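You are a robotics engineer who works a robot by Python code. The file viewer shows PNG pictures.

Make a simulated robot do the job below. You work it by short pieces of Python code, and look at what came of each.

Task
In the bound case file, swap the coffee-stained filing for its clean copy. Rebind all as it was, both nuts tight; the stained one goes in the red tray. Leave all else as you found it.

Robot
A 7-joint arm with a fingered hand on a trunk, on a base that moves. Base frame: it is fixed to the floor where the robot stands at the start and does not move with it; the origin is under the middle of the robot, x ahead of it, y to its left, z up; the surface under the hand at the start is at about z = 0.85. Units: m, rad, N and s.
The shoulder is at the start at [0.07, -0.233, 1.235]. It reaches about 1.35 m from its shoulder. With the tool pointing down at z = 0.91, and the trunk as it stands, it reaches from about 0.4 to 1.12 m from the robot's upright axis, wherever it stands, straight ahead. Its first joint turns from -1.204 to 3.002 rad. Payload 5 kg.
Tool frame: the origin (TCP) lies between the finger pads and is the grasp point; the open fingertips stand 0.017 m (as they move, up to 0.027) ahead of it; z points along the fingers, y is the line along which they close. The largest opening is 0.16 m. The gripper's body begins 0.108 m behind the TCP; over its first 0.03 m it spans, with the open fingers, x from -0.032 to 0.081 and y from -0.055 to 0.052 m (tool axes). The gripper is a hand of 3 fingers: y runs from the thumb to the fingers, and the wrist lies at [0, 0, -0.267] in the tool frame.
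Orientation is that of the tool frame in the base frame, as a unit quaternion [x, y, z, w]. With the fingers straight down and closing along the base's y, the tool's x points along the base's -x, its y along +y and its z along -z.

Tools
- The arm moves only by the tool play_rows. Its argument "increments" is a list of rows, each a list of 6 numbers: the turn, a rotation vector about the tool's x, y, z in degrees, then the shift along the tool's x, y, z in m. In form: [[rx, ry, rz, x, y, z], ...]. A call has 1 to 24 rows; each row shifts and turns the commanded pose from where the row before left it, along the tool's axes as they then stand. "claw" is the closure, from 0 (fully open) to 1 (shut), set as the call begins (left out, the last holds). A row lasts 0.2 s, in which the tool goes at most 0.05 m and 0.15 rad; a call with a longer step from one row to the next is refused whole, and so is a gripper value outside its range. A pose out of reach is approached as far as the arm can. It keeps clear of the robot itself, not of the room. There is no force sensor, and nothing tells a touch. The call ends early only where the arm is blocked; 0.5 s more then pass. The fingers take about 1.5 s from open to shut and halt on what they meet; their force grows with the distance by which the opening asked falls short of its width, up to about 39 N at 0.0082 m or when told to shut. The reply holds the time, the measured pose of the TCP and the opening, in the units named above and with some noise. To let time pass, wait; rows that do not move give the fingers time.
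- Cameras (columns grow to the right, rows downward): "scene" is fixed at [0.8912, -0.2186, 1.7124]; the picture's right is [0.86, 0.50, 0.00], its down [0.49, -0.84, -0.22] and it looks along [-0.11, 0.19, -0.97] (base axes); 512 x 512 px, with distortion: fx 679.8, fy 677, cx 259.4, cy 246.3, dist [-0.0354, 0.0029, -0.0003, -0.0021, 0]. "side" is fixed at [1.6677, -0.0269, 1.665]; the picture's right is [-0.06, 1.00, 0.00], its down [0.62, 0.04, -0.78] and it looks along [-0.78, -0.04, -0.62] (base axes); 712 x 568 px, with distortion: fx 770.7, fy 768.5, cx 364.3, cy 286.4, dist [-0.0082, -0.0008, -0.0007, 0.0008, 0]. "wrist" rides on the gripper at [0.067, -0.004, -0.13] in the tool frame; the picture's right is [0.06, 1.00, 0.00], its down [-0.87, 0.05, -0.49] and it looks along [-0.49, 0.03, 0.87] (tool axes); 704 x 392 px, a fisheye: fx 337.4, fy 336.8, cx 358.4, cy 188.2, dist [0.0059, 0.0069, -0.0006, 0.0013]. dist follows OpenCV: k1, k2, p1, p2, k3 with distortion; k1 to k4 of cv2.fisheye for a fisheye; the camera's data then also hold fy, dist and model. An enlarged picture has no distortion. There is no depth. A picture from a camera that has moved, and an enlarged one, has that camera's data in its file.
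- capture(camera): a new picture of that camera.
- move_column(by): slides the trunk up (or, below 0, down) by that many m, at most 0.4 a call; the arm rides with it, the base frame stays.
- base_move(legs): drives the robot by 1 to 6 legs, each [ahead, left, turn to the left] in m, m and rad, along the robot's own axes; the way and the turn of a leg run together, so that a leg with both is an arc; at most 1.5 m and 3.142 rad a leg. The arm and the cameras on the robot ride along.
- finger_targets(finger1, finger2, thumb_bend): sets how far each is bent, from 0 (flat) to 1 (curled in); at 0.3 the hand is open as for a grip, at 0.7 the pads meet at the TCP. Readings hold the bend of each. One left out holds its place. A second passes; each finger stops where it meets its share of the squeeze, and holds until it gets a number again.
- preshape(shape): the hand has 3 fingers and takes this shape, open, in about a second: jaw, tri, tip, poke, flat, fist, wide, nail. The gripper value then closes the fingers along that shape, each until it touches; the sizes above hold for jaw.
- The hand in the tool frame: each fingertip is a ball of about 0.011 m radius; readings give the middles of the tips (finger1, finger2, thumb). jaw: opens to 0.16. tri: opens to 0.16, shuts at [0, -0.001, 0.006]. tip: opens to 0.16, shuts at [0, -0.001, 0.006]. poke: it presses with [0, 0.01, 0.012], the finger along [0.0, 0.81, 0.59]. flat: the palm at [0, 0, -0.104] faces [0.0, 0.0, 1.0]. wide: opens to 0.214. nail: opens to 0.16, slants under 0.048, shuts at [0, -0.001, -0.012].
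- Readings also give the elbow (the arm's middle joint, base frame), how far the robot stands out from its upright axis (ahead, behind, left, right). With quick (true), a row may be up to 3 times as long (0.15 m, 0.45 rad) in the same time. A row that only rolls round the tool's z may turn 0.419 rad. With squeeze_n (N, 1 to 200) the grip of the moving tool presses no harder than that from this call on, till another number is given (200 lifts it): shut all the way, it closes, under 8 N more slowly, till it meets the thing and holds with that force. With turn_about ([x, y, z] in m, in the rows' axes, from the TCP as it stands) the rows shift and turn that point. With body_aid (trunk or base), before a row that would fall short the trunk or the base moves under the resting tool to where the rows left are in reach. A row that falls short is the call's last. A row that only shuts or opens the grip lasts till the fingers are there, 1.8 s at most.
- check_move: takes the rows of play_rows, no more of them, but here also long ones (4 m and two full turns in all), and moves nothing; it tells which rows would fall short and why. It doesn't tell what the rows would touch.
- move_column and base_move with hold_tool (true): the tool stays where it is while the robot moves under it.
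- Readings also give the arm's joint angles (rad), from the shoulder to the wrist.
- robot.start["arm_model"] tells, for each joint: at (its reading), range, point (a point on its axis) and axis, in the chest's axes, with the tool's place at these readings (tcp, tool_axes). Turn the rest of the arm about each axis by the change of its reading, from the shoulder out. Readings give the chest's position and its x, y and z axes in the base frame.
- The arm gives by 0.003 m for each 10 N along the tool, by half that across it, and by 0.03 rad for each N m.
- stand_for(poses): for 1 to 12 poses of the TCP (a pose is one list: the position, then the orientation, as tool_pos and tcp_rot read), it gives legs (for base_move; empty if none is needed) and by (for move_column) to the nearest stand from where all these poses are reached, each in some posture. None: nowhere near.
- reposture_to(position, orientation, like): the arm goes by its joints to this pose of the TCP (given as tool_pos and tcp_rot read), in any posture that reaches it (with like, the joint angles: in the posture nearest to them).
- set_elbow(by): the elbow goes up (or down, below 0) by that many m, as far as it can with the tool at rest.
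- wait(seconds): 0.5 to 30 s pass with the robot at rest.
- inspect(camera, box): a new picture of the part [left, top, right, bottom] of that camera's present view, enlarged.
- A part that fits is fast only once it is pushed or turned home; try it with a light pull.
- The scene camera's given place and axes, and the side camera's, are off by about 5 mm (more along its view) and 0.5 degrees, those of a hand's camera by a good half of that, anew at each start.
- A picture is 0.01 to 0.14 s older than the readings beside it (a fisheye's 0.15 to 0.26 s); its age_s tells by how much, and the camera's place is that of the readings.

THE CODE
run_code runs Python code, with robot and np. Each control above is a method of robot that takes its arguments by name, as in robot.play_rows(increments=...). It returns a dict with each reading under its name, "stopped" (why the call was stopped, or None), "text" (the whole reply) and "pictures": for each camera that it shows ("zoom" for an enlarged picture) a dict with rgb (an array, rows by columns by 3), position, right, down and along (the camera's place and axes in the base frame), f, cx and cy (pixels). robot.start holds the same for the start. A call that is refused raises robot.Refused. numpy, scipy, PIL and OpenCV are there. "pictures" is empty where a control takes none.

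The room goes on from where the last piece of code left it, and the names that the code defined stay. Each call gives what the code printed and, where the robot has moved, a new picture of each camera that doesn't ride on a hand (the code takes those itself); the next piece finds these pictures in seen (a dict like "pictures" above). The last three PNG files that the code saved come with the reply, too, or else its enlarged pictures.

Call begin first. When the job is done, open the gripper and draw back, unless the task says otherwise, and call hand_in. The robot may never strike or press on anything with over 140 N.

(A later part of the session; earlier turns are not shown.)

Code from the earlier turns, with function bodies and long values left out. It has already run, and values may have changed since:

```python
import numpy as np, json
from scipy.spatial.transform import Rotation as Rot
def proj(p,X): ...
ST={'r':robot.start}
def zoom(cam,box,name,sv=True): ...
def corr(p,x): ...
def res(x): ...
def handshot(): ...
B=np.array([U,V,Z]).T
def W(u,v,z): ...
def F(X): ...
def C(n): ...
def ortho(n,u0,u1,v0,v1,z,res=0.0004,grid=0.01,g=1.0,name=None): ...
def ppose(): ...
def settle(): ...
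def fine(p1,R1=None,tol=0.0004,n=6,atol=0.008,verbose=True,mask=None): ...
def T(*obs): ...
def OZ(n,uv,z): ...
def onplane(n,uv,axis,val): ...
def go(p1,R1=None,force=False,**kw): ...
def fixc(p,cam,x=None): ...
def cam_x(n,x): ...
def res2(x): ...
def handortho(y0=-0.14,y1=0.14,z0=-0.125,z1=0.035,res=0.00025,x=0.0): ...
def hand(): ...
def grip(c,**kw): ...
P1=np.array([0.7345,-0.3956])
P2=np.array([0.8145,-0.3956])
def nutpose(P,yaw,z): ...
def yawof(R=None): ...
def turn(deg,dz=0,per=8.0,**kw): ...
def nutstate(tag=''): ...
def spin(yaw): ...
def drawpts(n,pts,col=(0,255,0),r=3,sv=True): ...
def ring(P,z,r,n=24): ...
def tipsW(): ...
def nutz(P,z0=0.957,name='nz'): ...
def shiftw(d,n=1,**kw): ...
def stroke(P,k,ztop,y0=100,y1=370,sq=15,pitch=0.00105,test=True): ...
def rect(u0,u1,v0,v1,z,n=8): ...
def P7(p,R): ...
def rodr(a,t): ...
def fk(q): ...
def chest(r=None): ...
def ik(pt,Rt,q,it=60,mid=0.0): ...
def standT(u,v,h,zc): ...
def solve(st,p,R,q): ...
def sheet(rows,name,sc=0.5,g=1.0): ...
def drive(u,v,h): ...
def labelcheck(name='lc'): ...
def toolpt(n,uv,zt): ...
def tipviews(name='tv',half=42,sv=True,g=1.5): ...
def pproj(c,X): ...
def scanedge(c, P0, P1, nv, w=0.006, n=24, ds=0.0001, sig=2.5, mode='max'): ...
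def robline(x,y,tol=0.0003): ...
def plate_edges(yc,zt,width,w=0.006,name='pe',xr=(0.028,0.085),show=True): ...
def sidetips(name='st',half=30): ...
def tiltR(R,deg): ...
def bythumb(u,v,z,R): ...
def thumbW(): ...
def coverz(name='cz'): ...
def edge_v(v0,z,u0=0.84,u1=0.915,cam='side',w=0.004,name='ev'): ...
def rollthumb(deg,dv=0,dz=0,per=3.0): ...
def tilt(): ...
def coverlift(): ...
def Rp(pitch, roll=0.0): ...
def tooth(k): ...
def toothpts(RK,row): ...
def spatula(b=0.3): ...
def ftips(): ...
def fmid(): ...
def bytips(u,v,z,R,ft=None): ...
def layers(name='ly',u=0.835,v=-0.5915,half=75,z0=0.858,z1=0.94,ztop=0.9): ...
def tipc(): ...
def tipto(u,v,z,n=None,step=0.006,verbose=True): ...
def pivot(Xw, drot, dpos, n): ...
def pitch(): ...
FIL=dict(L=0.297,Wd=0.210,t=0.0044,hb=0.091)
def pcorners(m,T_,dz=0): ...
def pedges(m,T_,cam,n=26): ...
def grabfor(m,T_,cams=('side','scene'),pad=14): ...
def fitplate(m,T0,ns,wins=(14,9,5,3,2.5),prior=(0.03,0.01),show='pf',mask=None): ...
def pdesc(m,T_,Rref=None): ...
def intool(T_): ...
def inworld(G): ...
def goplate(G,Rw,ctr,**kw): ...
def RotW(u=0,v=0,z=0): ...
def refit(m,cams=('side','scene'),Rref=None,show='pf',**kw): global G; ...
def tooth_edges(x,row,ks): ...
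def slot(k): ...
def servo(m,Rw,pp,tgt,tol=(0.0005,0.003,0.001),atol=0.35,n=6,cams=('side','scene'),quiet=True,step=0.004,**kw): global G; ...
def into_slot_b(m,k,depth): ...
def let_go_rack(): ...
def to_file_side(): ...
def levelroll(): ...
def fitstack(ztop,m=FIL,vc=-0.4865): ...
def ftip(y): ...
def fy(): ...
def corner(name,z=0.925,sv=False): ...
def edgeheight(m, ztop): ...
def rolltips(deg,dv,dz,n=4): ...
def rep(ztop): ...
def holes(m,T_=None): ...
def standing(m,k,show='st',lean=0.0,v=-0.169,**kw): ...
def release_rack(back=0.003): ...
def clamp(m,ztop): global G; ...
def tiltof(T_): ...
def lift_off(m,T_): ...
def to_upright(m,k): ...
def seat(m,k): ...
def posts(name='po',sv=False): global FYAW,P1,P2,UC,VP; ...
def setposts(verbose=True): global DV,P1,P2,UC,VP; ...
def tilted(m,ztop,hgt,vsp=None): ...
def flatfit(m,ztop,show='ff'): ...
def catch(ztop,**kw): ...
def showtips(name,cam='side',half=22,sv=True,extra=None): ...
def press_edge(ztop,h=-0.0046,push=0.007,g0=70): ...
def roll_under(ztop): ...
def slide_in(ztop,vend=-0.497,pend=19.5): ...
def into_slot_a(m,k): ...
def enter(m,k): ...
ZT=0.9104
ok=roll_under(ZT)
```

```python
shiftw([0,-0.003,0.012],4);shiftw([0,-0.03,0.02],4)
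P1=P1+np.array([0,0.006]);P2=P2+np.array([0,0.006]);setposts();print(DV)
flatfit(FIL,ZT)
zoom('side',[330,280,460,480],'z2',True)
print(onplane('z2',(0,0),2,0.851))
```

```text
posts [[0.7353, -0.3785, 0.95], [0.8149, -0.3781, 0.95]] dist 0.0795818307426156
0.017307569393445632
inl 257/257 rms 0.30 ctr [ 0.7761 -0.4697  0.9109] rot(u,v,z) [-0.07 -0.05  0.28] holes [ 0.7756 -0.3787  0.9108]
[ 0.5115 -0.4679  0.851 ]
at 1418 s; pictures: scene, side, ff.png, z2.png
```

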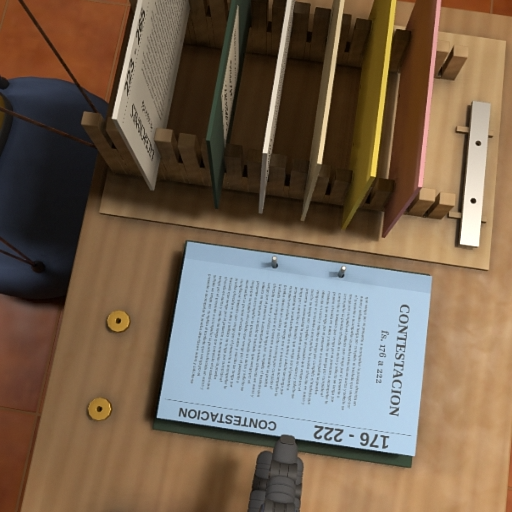

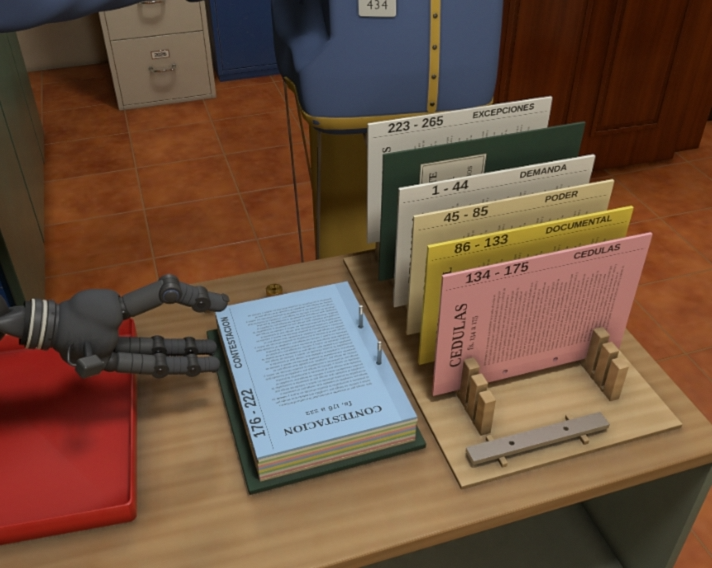

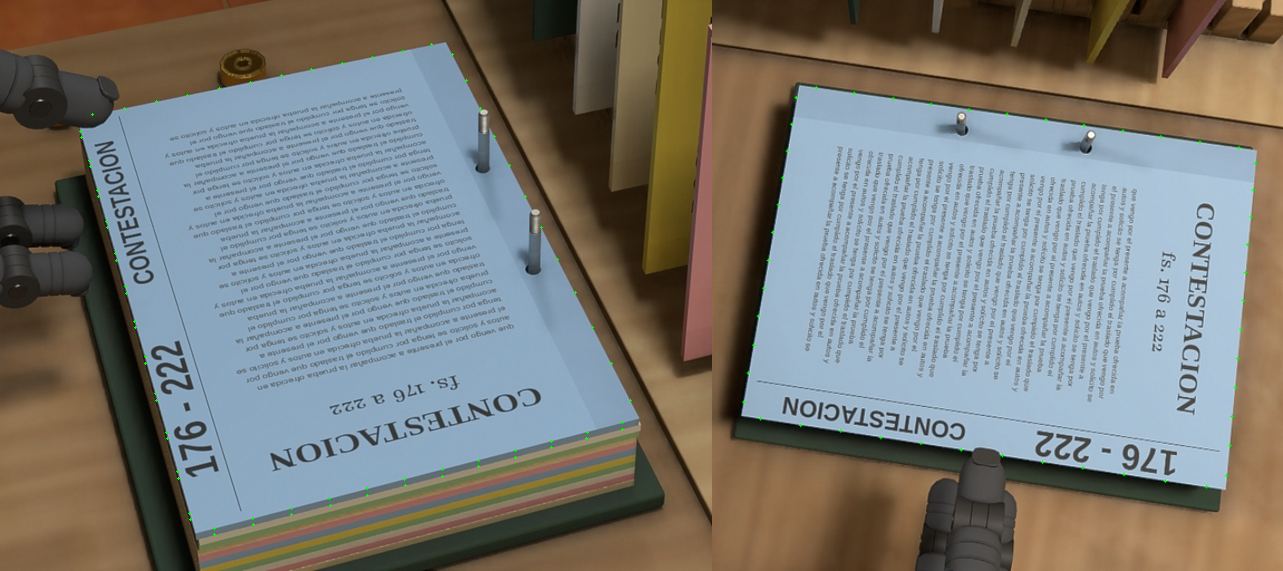

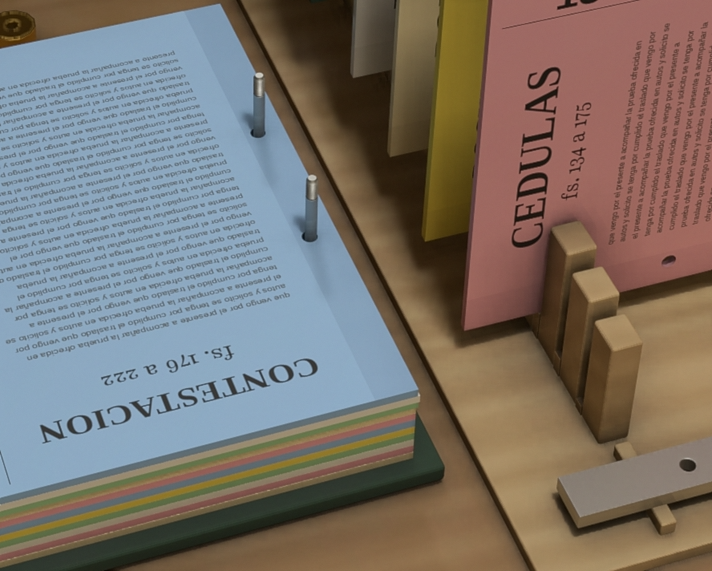

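```python
def rep(ztop):
    h=edgeheight(FIL,ztop);c=tipc();ST['s']=ztop-0.0044+h-c[2];print('  pitch',pitch(),'fy',fy(),'tip',c,'edge raised %.1f, its underside above tip centre %.1f'%(h*1e3,ST['s']*1e3));return h
def roll_under(ztop):
    for deg,dv,dz in [(12,0.0008,0.002),(12,0.0008,0.003),(12,0.0012,0.003),(11.5,0.0015,0.001),(10,0.001,0.001)]:
        rolltips(deg,dv,dz);h=rep(ztop)
        if h<0.003:print('LOST');return False
        if pitch()<26 and ST['s']>0.007:return True
    return False
go(W(UC,-0.60+DV,0.98),Rp(45),verbose=False);go(W(UC,-0.60+DV,0.99),Rp(70),verbose=False)
spatula(0.45)
catch(ZT,h=-0.0062);o=posts()
```

```text
fingers gap 0.0629 bend [0.64, 0.62, 0.46] tips [[0.0143, 0.0133, 0.0184], [-0.016, 0.0155, 0.018], [0.0006, -0.0613, 0.0045]]
[0.0133 0.0155] [ 0.7746 -0.5848  0.9047] h -0.0057
  contact [0.0143 0.0155] [[-0.581, 0.9041], [-0.5822, 0.9042]]
  pushed [0.0166 0.0185] [[-0.5784, 0.906], [-0.58, 0.9054]]
  pitch 70.28 fy [0.0166 0.0185] tip [ 0.7766 -0.5792  0.9057] edge raised -1.8, its underside above tip centre -1.5
  pitch 70.33 fy [0.0166 0.0178] tip [ 0.7747 -0.5795  0.909 ] edge raised -2.2, its underside above tip centre -5.2
  pitch 70.13 fy [0.0166 0.0178] tip [ 0.7749 -0.5779  0.9097] edge raised -1.8, its underside above tip centre -5.5
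posts [[0.7353, -0.377, 0.95], [0.8149, -0.3766, 0.95]] dist 0.07960527608090921
at 1442 s; pictures: scene, side, cs.png
```

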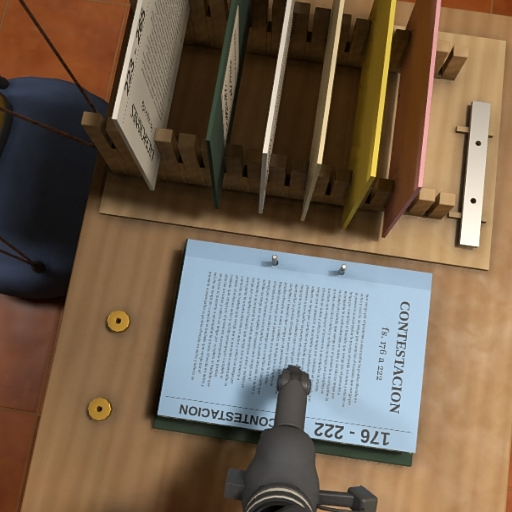

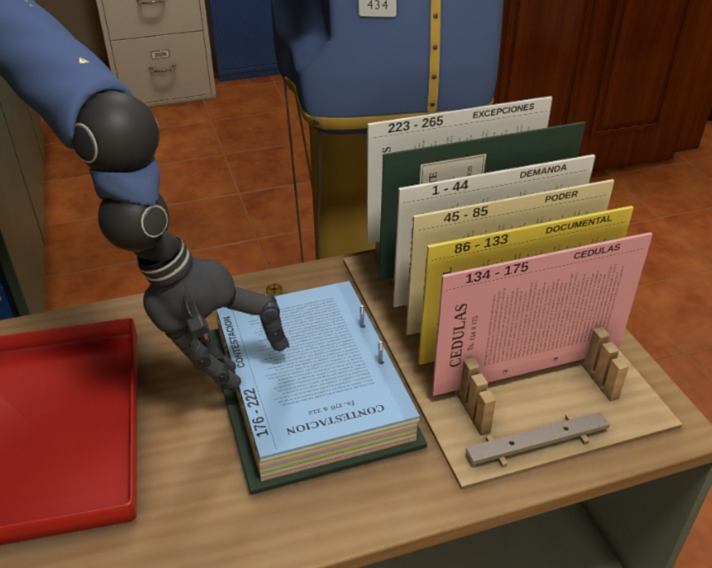

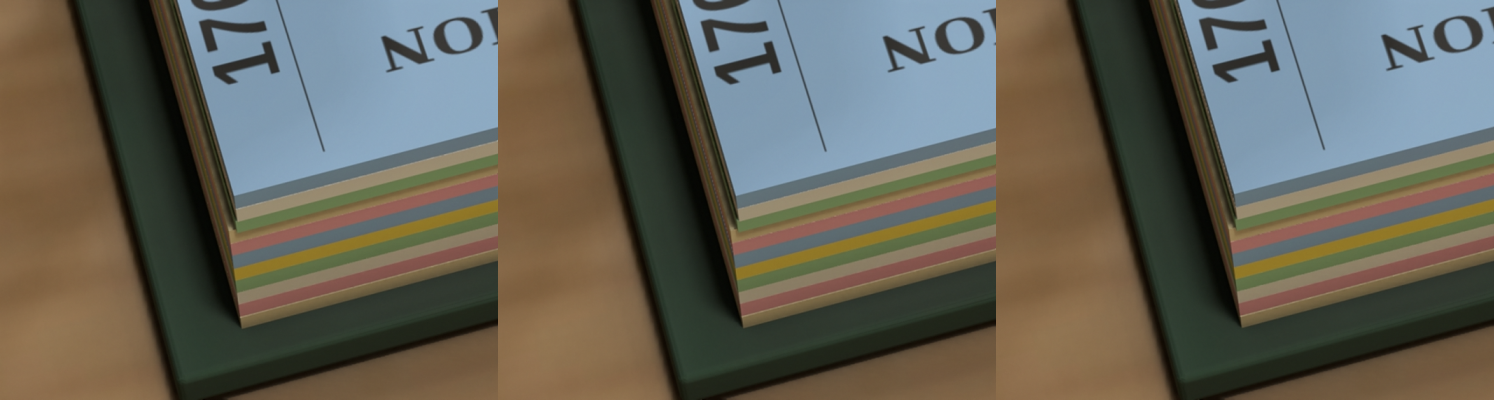

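```python
setposts();print(ftips(),pitch(),ST['r']['joint angles'])
ed=[W(u,VP-0.1947,ZT) for u in np.linspace(0.72,0.83,12)]
showtips('t1',extra=ed);showtips('t2','wrist',extra=ed);flatfit(FIL,ZT,show=None)
```

```text
posts [[0.7353, -0.377, 0.95], [0.8149, -0.3766, 0.95]] dist 0.07969360338553555
[[ 0.79   -0.5772  0.9093]
 [ 0.7598 -0.5787  0.9101]
 [ 0.7761 -0.5086  0.9489]] 70.13 [1.97, 0.96, -2.166, 1.794, -1.045, 0.431, -2.452]
inl 235/248 rms 0.29 ctr [ 0.7762 -0.4663  0.9107] rot(u,v,z) [-0.07 -0.06  0.32] holes [ 0.7757 -0.3753  0.9106]
at 1442 s; pictures: t1.png, t2.png
```

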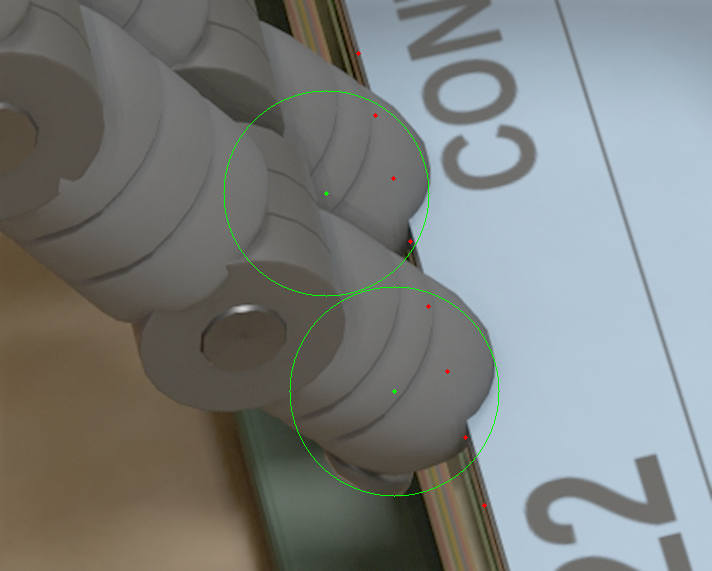

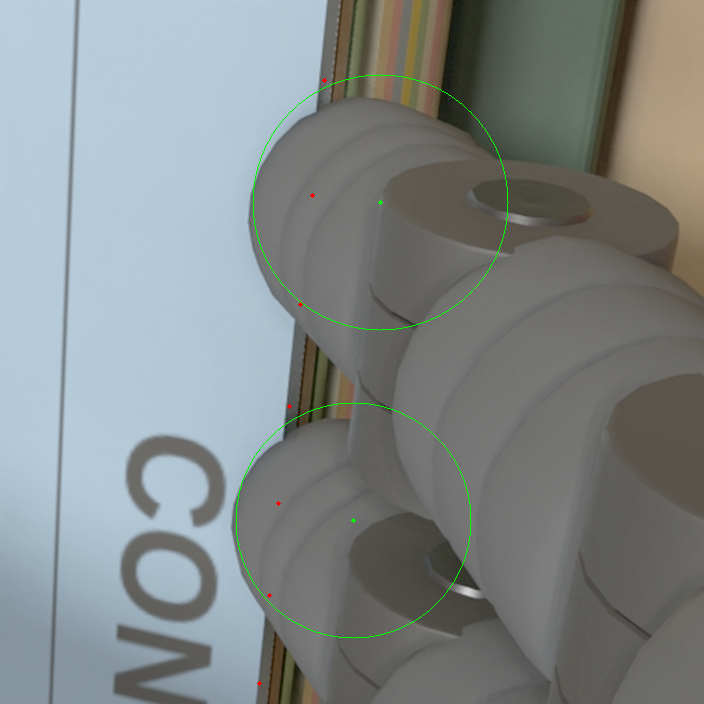

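```python
def tips_at(u,v,z,R,n=3,tol=0.0007):
    go(bytips(u,v,z,R,fmid()),R,step=0.01,verbose=False)
    for i in range(n):
        e=np.array([u,v,z])-tipc()
        if abs(e).max()<tol:break
        shiftw(0.7*e,1)
def yawof(T_): return np.degrees(F(Rot.from_matrix(T_[0]@B.T).as_rotvec()))[2]
def forecorners(m,T_): return [F(T_[1]+T_[0]@[sx*m['L']/2,-m['Wd']/2,0]) for sx in(-1,1)]
shiftw([0,-0.016,0],5);shiftw([0,-0.005,0.02],3)
setposts();T_=flatfit(FIL,ZT,show=None);fc=forecorners(FIL,T_);print(fc)
R=Rp(70);uq=fc[1][0]-0.012+0.015
go(bytips(uq,fc[1][1]-0.02,ZT+0.02,R,fmid()),R,verbose=False)
tips_at(uq,fc[1][1]-0.0125,ZT+0.002,R);print(ftips())
for i in range(7):
    shiftw([0,0.0015,0],2);T_=flatfit(FIL,ZT,show='ff');print('   ',ftips()[1],fy(),forecorners(FIL,T_))
    if yawof(T_)>1.7:break
o=posts()
```

```text
posts [[0.7353, -0.377, 0.95], [0.8149, -0.3767, 0.95]] dist 0.07969053442038798
inl 248/257 rms 0.28 ctr [ 0.7762 -0.4663  0.9107] rot(u,v,z) [-0.06 -0.05  0.33] holes [ 0.7756 -0.3753  0.9106]
[array([ 0.6283, -0.5721,  0.9107]), array([ 0.9252, -0.5704,  0.911 ])]
[[ 0.9439 -0.5822  0.9128]
 [ 0.9138 -0.5844  0.9118]
 [ 0.9297 -0.5164  0.9503]]
inl 237/238 rms 0.30 ctr [ 0.7762 -0.4663  0.9107] rot(u,v,z) [-0.05 -0.05  0.33] holes [ 0.7756 -0.3753  0.9107]
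    [ 0.9131 -0.5823  0.9128] [0.0133 0.0158] [array([ 0.6283, -0.5721,  0.9107]), array([ 0.9253, -0.5704,  0.911 ])]
inl 235/239 rms 0.28 ctr [ 0.7762 -0.4663  0.9107] rot(u,v,z) [-0.05 -0.06  0.32] holes [ 0.7756 -0.3753  0.9106]
    [ 0.9128 -0.5809  0.9099] [0.0133 0.0158] [array([ 0.6282, -0.5721,  0.9107]), array([ 0.9252, -0.5704,  0.911 ])]
inl 234/240 rms 0.27 ctr [ 0.7762 -0.4663  0.9107] rot(u,v,z) [-0.07 -0.05  0.33] holes [ 0.7756 -0.3753  0.9106]
    [ 0.9142 -0.5796  0.9118] [0.0133 0.0158] [array([ 0.6283, -0.5721,  0.9107]), array([ 0.9253, -0.5704,  0.911 ])]
inl 233/238 rms 0.29 ctr [ 0.7763 -0.4664  0.9107] rot(u,v,z) [-0.07 -0.05  0.46] holes [ 0.7756 -0.3754  0.9106]
    [ 0.9132 -0.5792  0.9115] [0.0133 0.0173] [array([ 0.6287, -0.5725,  0.9107]), array([ 0.9257, -0.5702,  0.911 ])]
inl 229/237 rms 0.28 ctr [ 0.7765 -0.4664  0.9107] rot(u,v,z) [-0.11 -0.04  0.69] holes [ 0.7754 -0.3755  0.9105]
    [ 0.9126 -0.5802  0.9115] [0.0133 0.0181] [array([ 0.6293, -0.5732,  0.9108]), array([ 0.9263, -0.5697,  0.911 ])]
inl 226/237 rms 0.27 ctr [ 0.7765 -0.4664  0.9107] rot(u,v,z) [-0.1  -0.03  0.7 ] holes [ 0.7754 -0.3755  0.9106]
    [ 0.9135 -0.5789  0.9104] [0.0133 0.0189] [array([ 0.6293, -0.5733,  0.9108]), array([ 0.9263, -0.5696,  0.911 ])]
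inl 230/237 rms 0.28 ctr [ 0.7765 -0.4665  0.9106] rot(u,v,z) [-0.08 -0.04  0.79] holes [ 0.7753 -0.3755  0.9105]
    [ 0.9133 -0.5782  0.9081] [0.0133 0.0204] [array([ 0.6295, -0.5736,  0.9107]), array([ 0.9264, -0.5695,  0.9109])]
posts [[0.7352, -0.377, 0.95], [0.8149, -0.3767, 0.95]] dist 0.07970210832945075
at 1459 s; pictures: scene, side, ff.png
```

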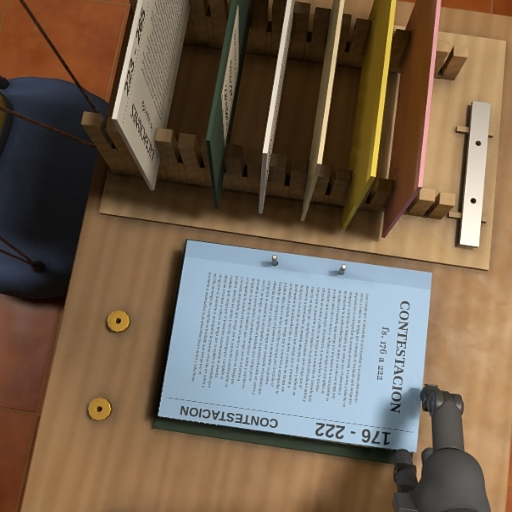

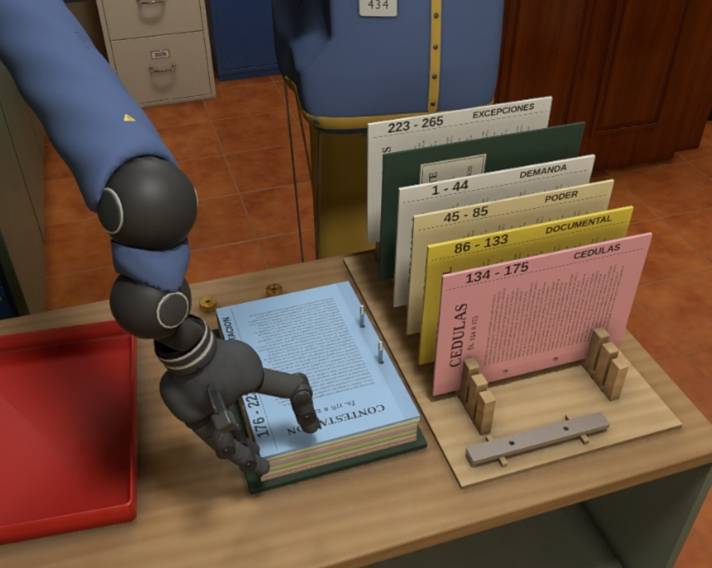

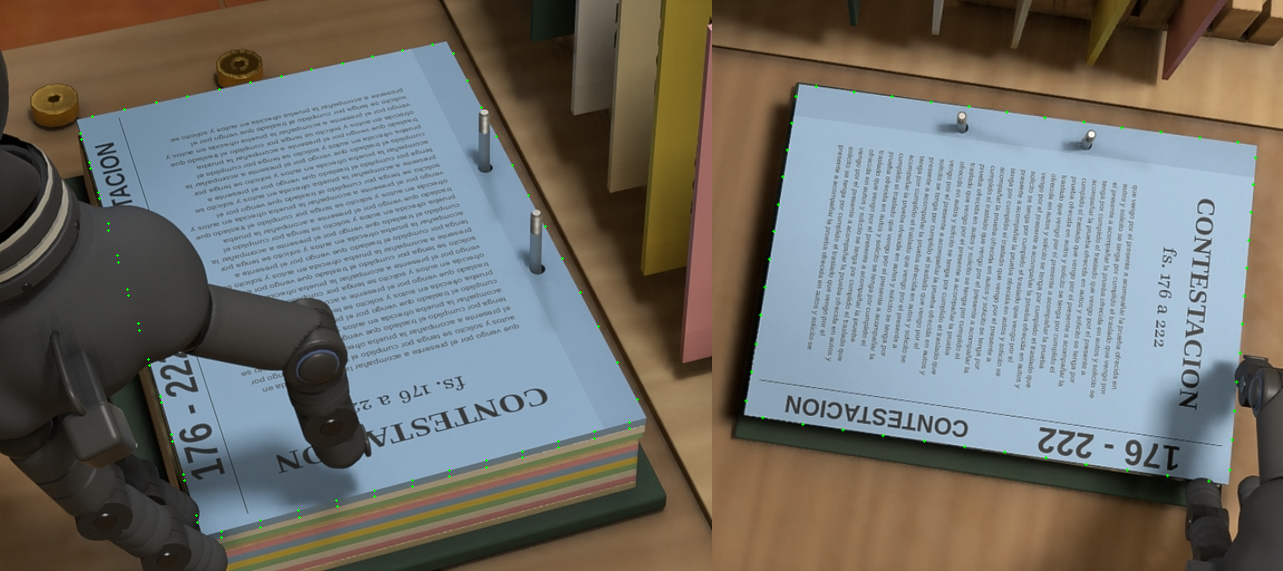

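```python
def nudge(m,ztop,goal=1.9,g0=30,h=0.002,nmax=9):
    T_=flatfit(m,ztop,show=None);fc=forecorners(m,T_)
    R=Rp(g0);uq=fc[1][0]-0.012+0.015
    go(bytips(uq,fc[1][1]-0.024,ztop+0.02,R,fmid()),R,verbose=False)
    tips_at(uq,fc[1][1]-0.012,ztop+h,R);print(ftips())
    y0=yawof(T_);P0=np.array([P1,P2]);last=y0;stall=0
    for i in range(nmax):
        z=ftips()[1][2];shiftw([0,0.0012,float(np.clip(0.4*(ztop+h-z),-0.0006,0.0006))],2);T_=flatfit(m,ztop,show='ff');y=yawof(T_);print('   ',ftips()[1],fy(),forecorners(m,T_))
        o=np.array(posts())[:,:2]
        if y>goal or abs(o-P0).max()>0.0005:break
        stall=stall+1 if (y>y0+0.6 and y-last<0.06) else 0;last=y
        if stall>=2:break
    shiftw([0,-0.014,0.002],4);return T_
shiftw([0,-0.014,0.003],4);shiftw([0,-0.005,0.02],3)
spatula(0.45)
T_=nudge(FIL,ZT,goal=2.0)
setposts();T_=flatfit(FIL,ZT);print(forecorners(FIL,T_))
c=proj(C('S0'),W(0.66,-0.575,0.9))[0];zoom('scene',[c[0]-45,c[1]-45,c[0]+45,c[1]+45],'z1',True)
```

```text
fingers gap 0.0499 bend [0.66, 0.64, 0.44] tips [[0.0151, 0.0037, 0.0157], [-0.0146, 0.012, 0.0178], [-0.0003, -0.0567, 0.0038]]
inl 230/239 rms 0.25 ctr [ 0.7765 -0.4665  0.9108] rot(u,v,z) [-0.1  -0.05  0.73] holes [ 0.7753 -0.3755  0.9106]
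[[ 0.9436 -0.5802  0.9161]
 [ 0.914  -0.5833  0.9086]
 [ 0.9285 -0.5579  0.9796]]
inl 247/255 rms 0.29 ctr [ 0.7765 -0.4665  0.9108] rot(u,v,z) [-0.09 -0.05  0.72] holes [ 0.7753 -0.3756  0.9107]
    [ 0.9149 -0.5835  0.9105] [0.0037 0.0118] [array([ 0.6293, -0.5734,  0.9108]), array([ 0.9263, -0.5697,  0.9111])]
posts [[0.7352, -0.377, 0.95], [0.8149, -0.3767, 0.95]] dist 0.07970210832945075
inl 250/256 rms 0.30 ctr [ 0.7765 -0.4665  0.9108] rot(u,v,z) [-0.09 -0.05  0.72] holes [ 0.7753 -0.3756  0.9107]
    [ 0.9148 -0.5831  0.9108] [0.0037 0.0118] [array([ 0.6293, -0.5734,  0.9108]), array([ 0.9263, -0.5697,  0.9111])]
posts [[0.7352, -0.377, 0.95], [0.8149, -0.3767, 0.95]] dist 0.07970210832945075
inl 246/255 rms 0.29 ctr [ 0.7765 -0.4665  0.9108] rot(u,v,z) [-0.11 -0.04  0.73] holes [ 0.7753 -0.3755  0.9106]
    [ 0.9136 -0.5803  0.9103] [0.0037 0.0118] [array([ 0.6293, -0.5734,  0.9109]), array([ 0.9263, -0.5696,  0.9111])]
posts [[0.7352, -0.377, 0.95], [0.8149, -0.3767, 0.95]] dist 0.07970210832945075
inl 245/254 rms 0.30 ctr [ 0.7765 -0.4665  0.9108] rot(u,v,z) [-0.11 -0.05  0.75] holes [ 0.7753 -0.3756  0.9106]
    [ 0.9135 -0.5801  0.9107] [0.0037 0.0118] [array([ 0.6294, -0.5735,  0.9109]), array([ 0.9264, -0.5696,  0.9111])]
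posts [[0.7352, -0.377, 0.95], [0.8149, -0.3767, 0.95]] dist 0.07970210832945075
inl 243/252 rms 0.29 ctr [ 0.7765 -0.4666  0.9107] rot(u,v,z) [-0.11 -0.05  0.78] holes [ 0.7753 -0.3756  0.9106]
    [ 0.9137 -0.5779  0.9107] [0.0037 0.0122] [array([ 0.6294, -0.5736,  0.9108]), array([ 0.9264, -0.5695,  0.9111])]
posts [[0.7352, -0.377, 0.95], [0.8149, -0.3767, 0.95]] dist 0.07970210832945075
inl 244/253 rms 0.31 ctr [ 0.7768 -0.4667  0.9107] rot(u,v,z) [-0.04 -0.03  0.98] holes [ 0.7752 -0.3757  0.9106]
    [ 0.9143 -0.5767  0.912 ] [0.0037 0.0131] [array([ 0.6301, -0.5742,  0.9107]), array([ 0.9271, -0.5691,  0.9109])]
posts [[0.7352, -0.377, 0.95], [0.8149, -0.3767, 0.95]] dist 0.07970210832945075
inl 240/253 rms 0.31 ctr [ 0.7768 -0.4667  0.9107] rot(u,v,z) [-0.02 -0.03  1.04] holes [ 0.7752 -0.3758  0.9106]
    [ 0.9141 -0.5766  0.9107] [0.0037 0.0134] [array([ 0.6302, -0.5744,  0.9106]), array([ 0.9272, -0.569 ,  0.9108])]
posts [[0.7352, -0.377, 0.95], [0.8149, -0.3767, 0.95]] dist 0.07970210832945075
inl 241/252 rms 0.31 ctr [ 0.7768 -0.4668  0.9106] rot(u,v,z) [-0.02 -0.04  1.08] holes [ 0.7751 -0.3758  0.9106]
    [ 0.9136 -0.576   0.9123] [0.0037 0.0134] [array([ 0.6303, -0.5745,  0.9106]), array([ 0.9272, -0.569 ,  0.9108])]
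posts [[0.7352, -0.377, 0.95], [0.8149, -0.3766, 0.95]] dist 0.0796913071094813
inl 241/249 rms 0.31 ctr [ 0.777  -0.4669  0.9107] rot(u,v,z) [-0.02 -0.03  1.33] holes [ 0.7749 -0.3759  0.9106]
    [ 0.9146 -0.5755  0.9131] [0.0037 0.0134] [array([ 0.6309, -0.5753,  0.9106]), array([ 0.9279, -0.5684,  0.9108])]
posts [[0.7352, -0.377, 0.95], [0.8149, -0.3766, 0.95]] dist 0.0796913071094813
posts [[0.7352, -0.377, 0.95], [0.8149, -0.3766, 0.95]] dist 0.0796913071094813
inl 247/254 rms 0.31 ctr [ 0.7769 -0.4669  0.9108] rot(u,v,z) [-0.05 -0.04  1.32] holes [ 0.7748 -0.3759  0.9107]
[array([ 0.6309, -0.5753,  0.9107]), array([ 0.9278, -0.5685,  0.911 ])]
at 1482 s; pictures: scene, side, ff.png, z1.png
```

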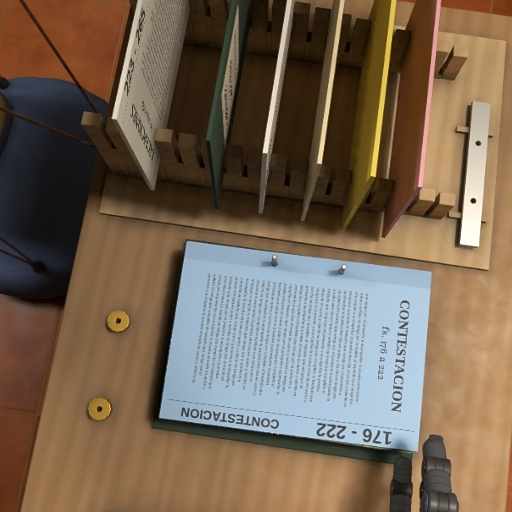

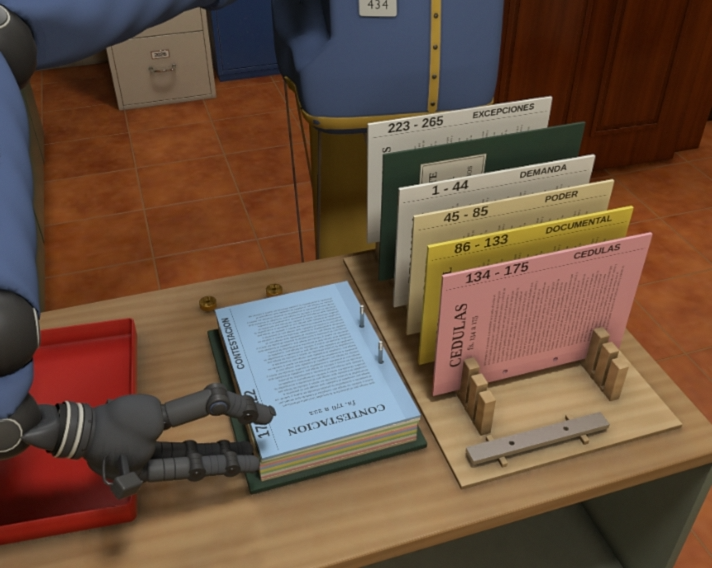

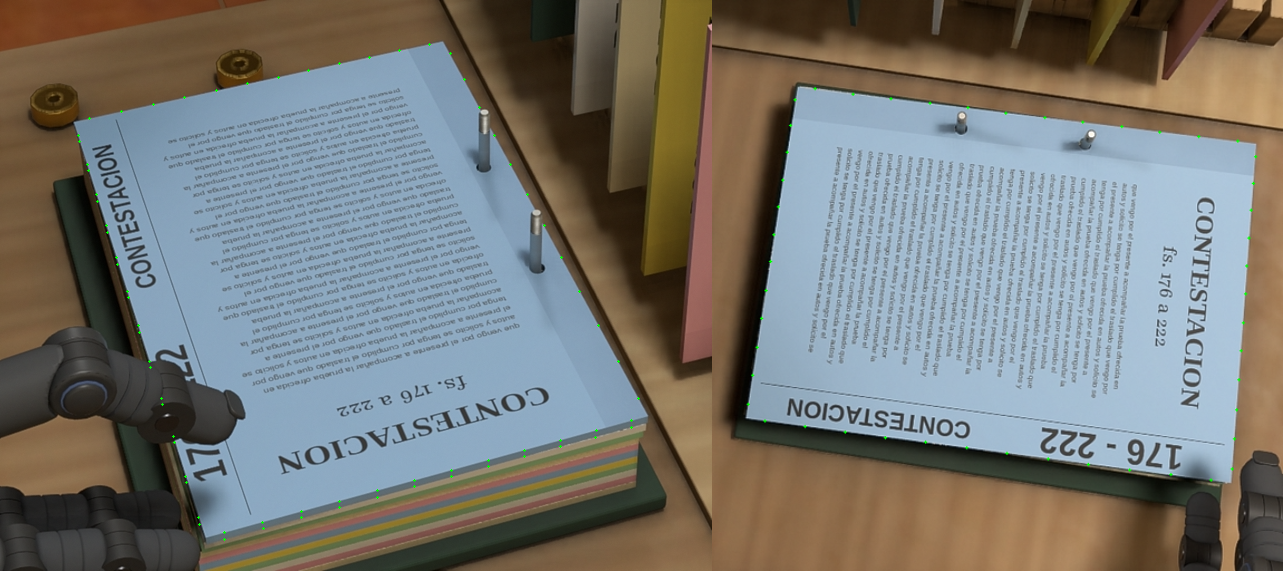

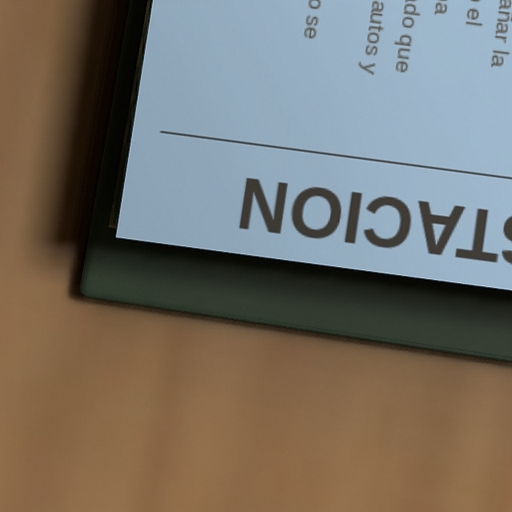

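```python
def nudge_on(m,ztop,goal,h=0.002,nmax=10):
    T_=flatfit(m,ztop,show=None);fc=forecorners(m,T_)
    for i in range(2):
        t=ftips()[1];shiftw([0,(fc[1][1]-0.0115-t[1])*0.8,(ztop+h-t[2])*0.8],3)
    y0=yawof(T_);P0=np.array([P1,P2]);last=y0;stall=0
    for i in range(nmax):
        z=ftips()[1][2];shiftw([0,0.0012,float(np.clip(0.4*(ztop+h-z),-0.0006,0.0006))],2);T_=flatfit(m,ztop,show=None);y=yawof(T_);print('   ',ftips()[1],fy(),forecorners(m,T_))
        o=np.array(posts())[:,:2]
        if y>goal or abs(o-P0).max()>0.0005:break
        stall=stall+1 if (y>y0+0.3 and y-last<0.04) else 0;last=y
        if stall>=3:break
    shiftw([0,-0.014,0.002],4);return T_
nudge_on(FIL,ZT,2.1)
setposts();T_=flatfit(FIL,ZT);print(forecorners(FIL,T_))
c=proj(C('D0'),W(0.63,-0.575,0.9))[0];zoom('side',[c[0]-25,c[1]-20,c[0]+35,c[1]+30],'z1',True)
corner('c0',z=ZT,sv=True)
```

```text
inl 248/254 rms 0.31 ctr [ 0.7769 -0.4669  0.9108] rot(u,v,z) [-0.04 -0.04  1.33] holes [ 0.7748 -0.3759  0.9107]
inl 244/255 rms 0.30 ctr [ 0.7769 -0.4669  0.9108] rot(u,v,z) [-0.03 -0.05  1.32] holes [ 0.7748 -0.376   0.9107]
    [ 0.9136 -0.5799  0.9129] [0.0037 0.0129] [array([ 0.6309, -0.5753,  0.9107]), array([ 0.9278, -0.5685,  0.9109])]
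posts [[0.7352, -0.377, 0.95], [0.8149, -0.3766, 0.95]] dist 0.07969258799747239
inl 241/255 rms 0.32 ctr [ 0.7772 -0.467   0.9107] rot(u,v,z) [-0.05 -0.05  1.49] holes [ 0.7748 -0.376   0.9106]
    [ 0.9145 -0.5783  0.9155] [0.0037 0.012 ] [array([ 0.6314, -0.5758,  0.9107]), array([ 0.9283, -0.5681,  0.9109])]
posts [[0.7352, -0.377, 0.95], [0.8149, -0.3766, 0.95]] dist 0.07969258799747239
inl 241/253 rms 0.31 ctr [ 0.7772 -0.467   0.9107] rot(u,v,z) [-0.04 -0.04  1.54] holes [ 0.7748 -0.376   0.9106]
    [ 0.9143 -0.5781  0.9149] [0.0037 0.012 ] [array([ 0.6316, -0.576 ,  0.9106]), array([ 0.9285, -0.568 ,  0.9108])]
posts [[0.7352, -0.377, 0.95], [0.8149, -0.3766, 0.95]] dist 0.07969258799747239
inl 243/253 rms 0.34 ctr [ 0.7772 -0.4671  0.9106] rot(u,v,z) [-0.   -0.04  1.63] holes [ 0.7746 -0.3761  0.9106]
    [ 0.9151 -0.5777  0.9139] [0.0037 0.012 ] [array([ 0.6318, -0.5763,  0.9106]), array([ 0.9286, -0.5678,  0.9107])]
posts [[0.7352, -0.377, 0.95], [0.8149, -0.3766, 0.95]] dist 0.07978132673343158
inl 242/253 rms 0.32 ctr [ 0.7773 -0.4672  0.9107] rot(u,v,z) [-0.01 -0.03  1.76] holes [ 0.7745 -0.3762  0.9107]
    [ 0.9141 -0.5777  0.913 ] [0.0037 0.012 ] [array([ 0.6321, -0.5767,  0.9106]), array([ 0.9289, -0.5676,  0.9108])]
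posts [[0.7352, -0.377, 0.95], [0.8149, -0.3766, 0.95]] dist 0.07978132673343158
inl 238/250 rms 0.30 ctr [ 0.7772 -0.4672  0.9106] rot(u,v,z) [-0.   -0.02  1.81] holes [ 0.7743 -0.3762  0.9106]
    [ 0.9139 -0.5775  0.913 ] [0.0037 0.012 ] [array([ 0.6321, -0.5768,  0.9106]), array([ 0.9289, -0.5674,  0.9107])]
posts [[0.7352, -0.377, 0.95], [0.8149, -0.3766, 0.95]] dist 0.07978132673343158
inl 240/251 rms 0.31 ctr [ 0.7772 -0.4671  0.9107] rot(u,v,z) [-0.02 -0.03  1.82] holes [ 0.7743 -0.3762  0.9106]
    [ 0.9141 -0.5752  0.9107] [0.0037 0.0124] [array([ 0.6321, -0.5768,  0.9106]), array([ 0.9289, -0.5674,  0.9108])]
posts [[0.7351, -0.3769, 0.95], [0.8149, -0.3766, 0.95]] dist 0.07979418027057779
inl 241/250 rms 0.31 ctr [ 0.7771 -0.4671  0.9107] rot(u,v,z) [-0.04 -0.03  1.83] holes [ 0.7742 -0.3761  0.9106]
    [ 0.9142 -0.5743  0.912 ] [0.0037 0.0126] [array([ 0.632 , -0.5768,  0.9107]), array([ 0.9289, -0.5673,  0.9108])]
posts [[0.7351, -0.3769, 0.95], [0.8148, -0.3765, 0.95]] dist 0.07969486384170797
inl 240/252 rms 0.32 ctr [ 0.777  -0.4671  0.9106] rot(u,v,z) [-0.04 -0.03  1.85] holes [ 0.7741 -0.3761  0.9105]
    [ 0.914  -0.5742  0.9123] [0.0037 0.0126] [array([ 0.632 , -0.5768,  0.9106]), array([ 0.9288, -0.5672,  0.9108])]
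posts [[0.7351, -0.3769, 0.95], [0.8148, -0.3765, 0.95]] dist 0.07969486384170797
posts [[0.7351, -0.3769, 0.95], [0.8148, -0.3765, 0.95]] dist 0.07969486384170797
inl 247/253 rms 0.33 ctr [ 0.7769 -0.4671  0.9108] rot(u,v,z) [-0.03 -0.04  1.74] holes [ 0.7742 -0.3762  0.9108]
[array([ 0.6317, -0.5766,  0.9108]), array([ 0.9285, -0.5676,  0.911 ])]
at 1496 s; pictures: scene, side, ff.png, z1.png, c0.png
```

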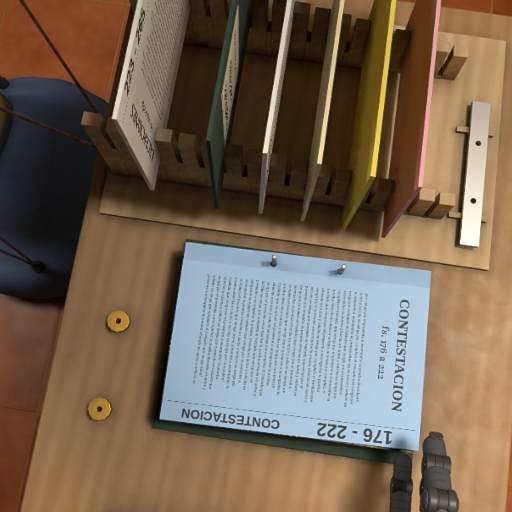

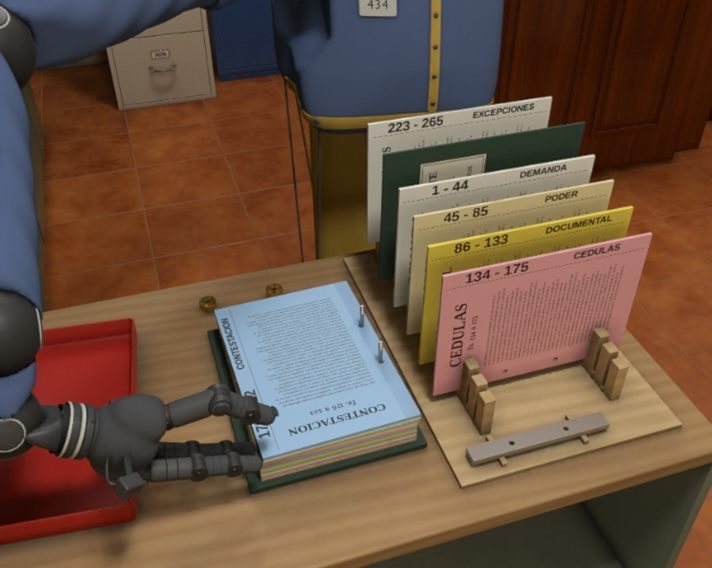

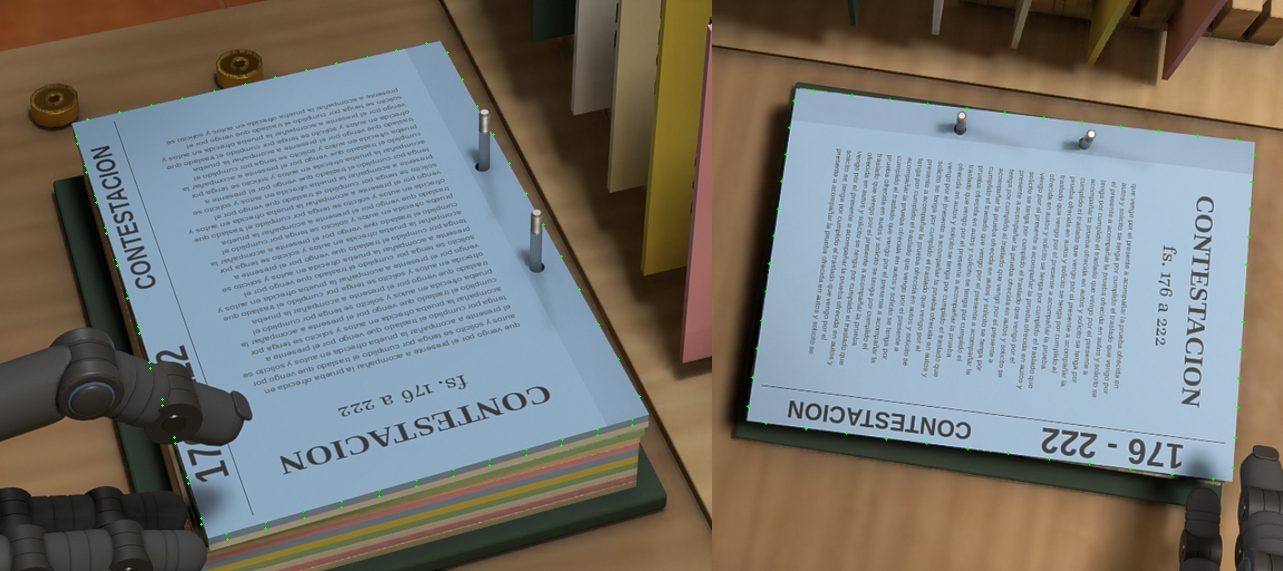

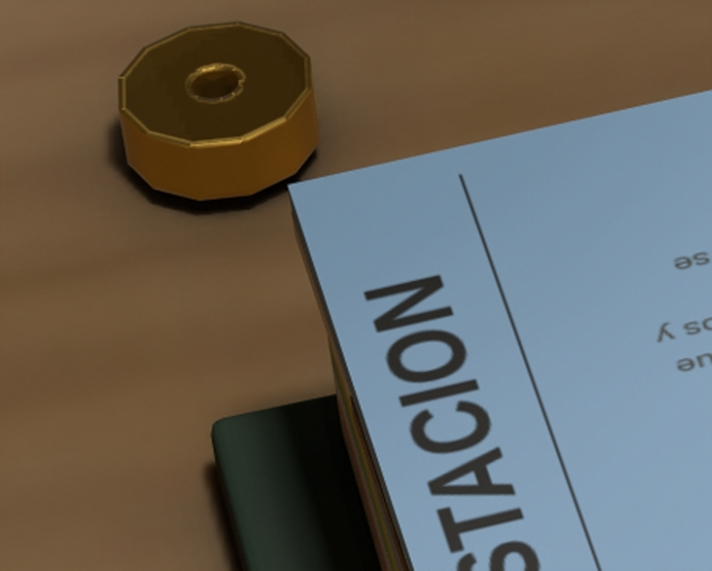

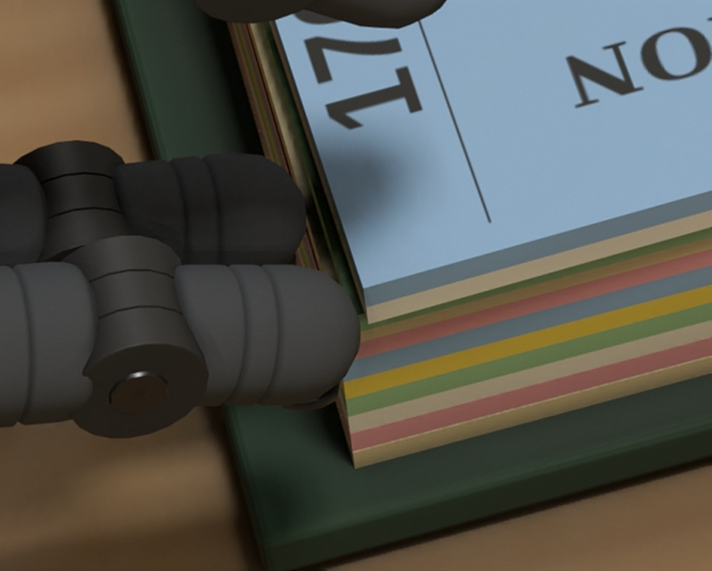

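```python
def nudge_back(m,ztop,goal=-1.0,g0=45,h=0.0045,nmax=14,approach=True):
    T_=flatfit(m,ztop,show=None);fc=forecorners(m,T_)
    R=Rp(g0);uq=fc[0][0]+0.012-0.015
    if approach:go(bytips(uq,fc[0][1]-0.024,ztop+0.025,R,fmid()),R,verbose=False)
    for i in range(3):
        t=ftips()[0];e=np.array([fc[0][0]+0.012,fc[0][1]-0.011,ztop+h])-t;shiftw(e*(1 if i==0 else 0.7),4 if i==0 else 1)
    print(ftips())
    y0=yawof(T_);P0=np.array([P1,P2]);last=y0;stall=0
    for i in range(nmax):
        z=ftips()[0][2];shiftw([0,0.0013,float(np.clip(0.35*(ztop+h-z),-0.0005,0.0005))],2)
        T0=T_;T_,info=fitplate(m,T0,grabfor(m,T0),show='ff',wins=(6,4,3,2.5));y=yawof(T_);print('   ',round(y,2),ftips()[0],fy(),forecorners(m,T_))
        o=np.array(posts())[:,:2]
        if y<goal or abs(o-P0).max()>0.0005:break
        stall=stall+1 if (y<y0-0.3 and last-y<0.04) else 0;last=y
        if stall>=3:break
    return T_
shiftw([0,-0.01,0.03],4);spatula(0.45)
T_=nudge_back(FIL,ZT,nmax=8)
corner('c0',z=ZT,sv=True)
c=proj(C('D0'),W(0.63,-0.575,0.9))[0];zoom('side',[c[0]-25,c[1]-20,c[0]+35,c[1]+30],'z1',True)
```

```text
fingers gap 0.0549 bend [0.66, 0.62, 0.46] tips [[0.015, 0.0049, 0.0163], [-0.0149, 0.014, 0.0183], [0.0006, -0.0622, 0.0054]]
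inl 244/254 rms 0.32 ctr [ 0.7769 -0.4671  0.9108] rot(u,v,z) [-0.05 -0.04  1.75] holes [ 0.7741 -0.3761  0.9108]
[[ 0.6435 -0.5886  0.9161]
 [ 0.6135 -0.5936  0.9083]
 [ 0.6291 -0.5491  0.9715]]
    1.76 [ 0.6439 -0.5867  0.9152] [0.0049 0.014 ] [array([ 0.6318, -0.5766,  0.9109]), array([ 0.9286, -0.5675,  0.9112])]
posts [[0.7351, -0.3769, 0.95], [0.8148, -0.3765, 0.95]] dist 0.07969486384170797
    1.76 [ 0.644  -0.5867  0.9151] [0.0049 0.014 ] [array([ 0.6318, -0.5766,  0.9109]), array([ 0.9286, -0.5675,  0.9112])]
posts [[0.7351, -0.3769, 0.95], [0.8148, -0.3765, 0.95]] dist 0.07969486384170797
    1.73 [ 0.6434 -0.5831  0.9163] [0.0049 0.014 ] [array([ 0.6317, -0.5765,  0.9109]), array([ 0.9286, -0.5675,  0.9112])]
posts [[0.7351, -0.3769, 0.95], [0.8148, -0.3765, 0.95]] dist 0.07969486384170797
    1.63 [ 0.6445 -0.5824  0.9144] [0.0049 0.014 ] [array([ 0.6314, -0.5761,  0.9107]), array([ 0.9283, -0.5677,  0.911 ])]
posts [[0.7351, -0.3769, 0.95], [0.8148, -0.3765, 0.95]] dist 0.07969486384170797
    1.19 [ 0.6437 -0.5807  0.9149] [0.0049 0.014 ] [array([ 0.6305, -0.5747,  0.9107]), array([ 0.9274, -0.5686,  0.911 ])]
posts [[0.7351, -0.3769, 0.95], [0.8148, -0.3765, 0.95]] dist 0.07969486384170797
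    1.2 [ 0.6438 -0.5807  0.915 ] [0.0049 0.014 ] [array([ 0.6305, -0.5748,  0.9109]), array([ 0.9274, -0.5685,  0.9111])]
posts [[0.7351, -0.3769, 0.95], [0.8148, -0.3765, 0.95]] dist 0.07969486384170797
    0.85 [ 0.6449 -0.5807  0.9149] [0.0049 0.014 ] [array([ 0.63  , -0.5736,  0.9107]), array([ 0.927 , -0.5692,  0.911 ])]
posts [[0.7351, -0.3769, 0.95], [0.8148, -0.3765, 0.95]] dist 0.07969486384170797
    0.79 [ 0.6438 -0.5801  0.9145] [0.0058 0.014 ] [array([ 0.6298, -0.5734,  0.9108]), array([ 0.9268, -0.5693,  0.9111])]
posts [[0.7351, -0.3769, 0.95], [0.8148, -0.3764, 0.95]] dist 0.07968415152820858
at 1517 s; pictures: scene, side, ff.png, c0.png, z1.png
```

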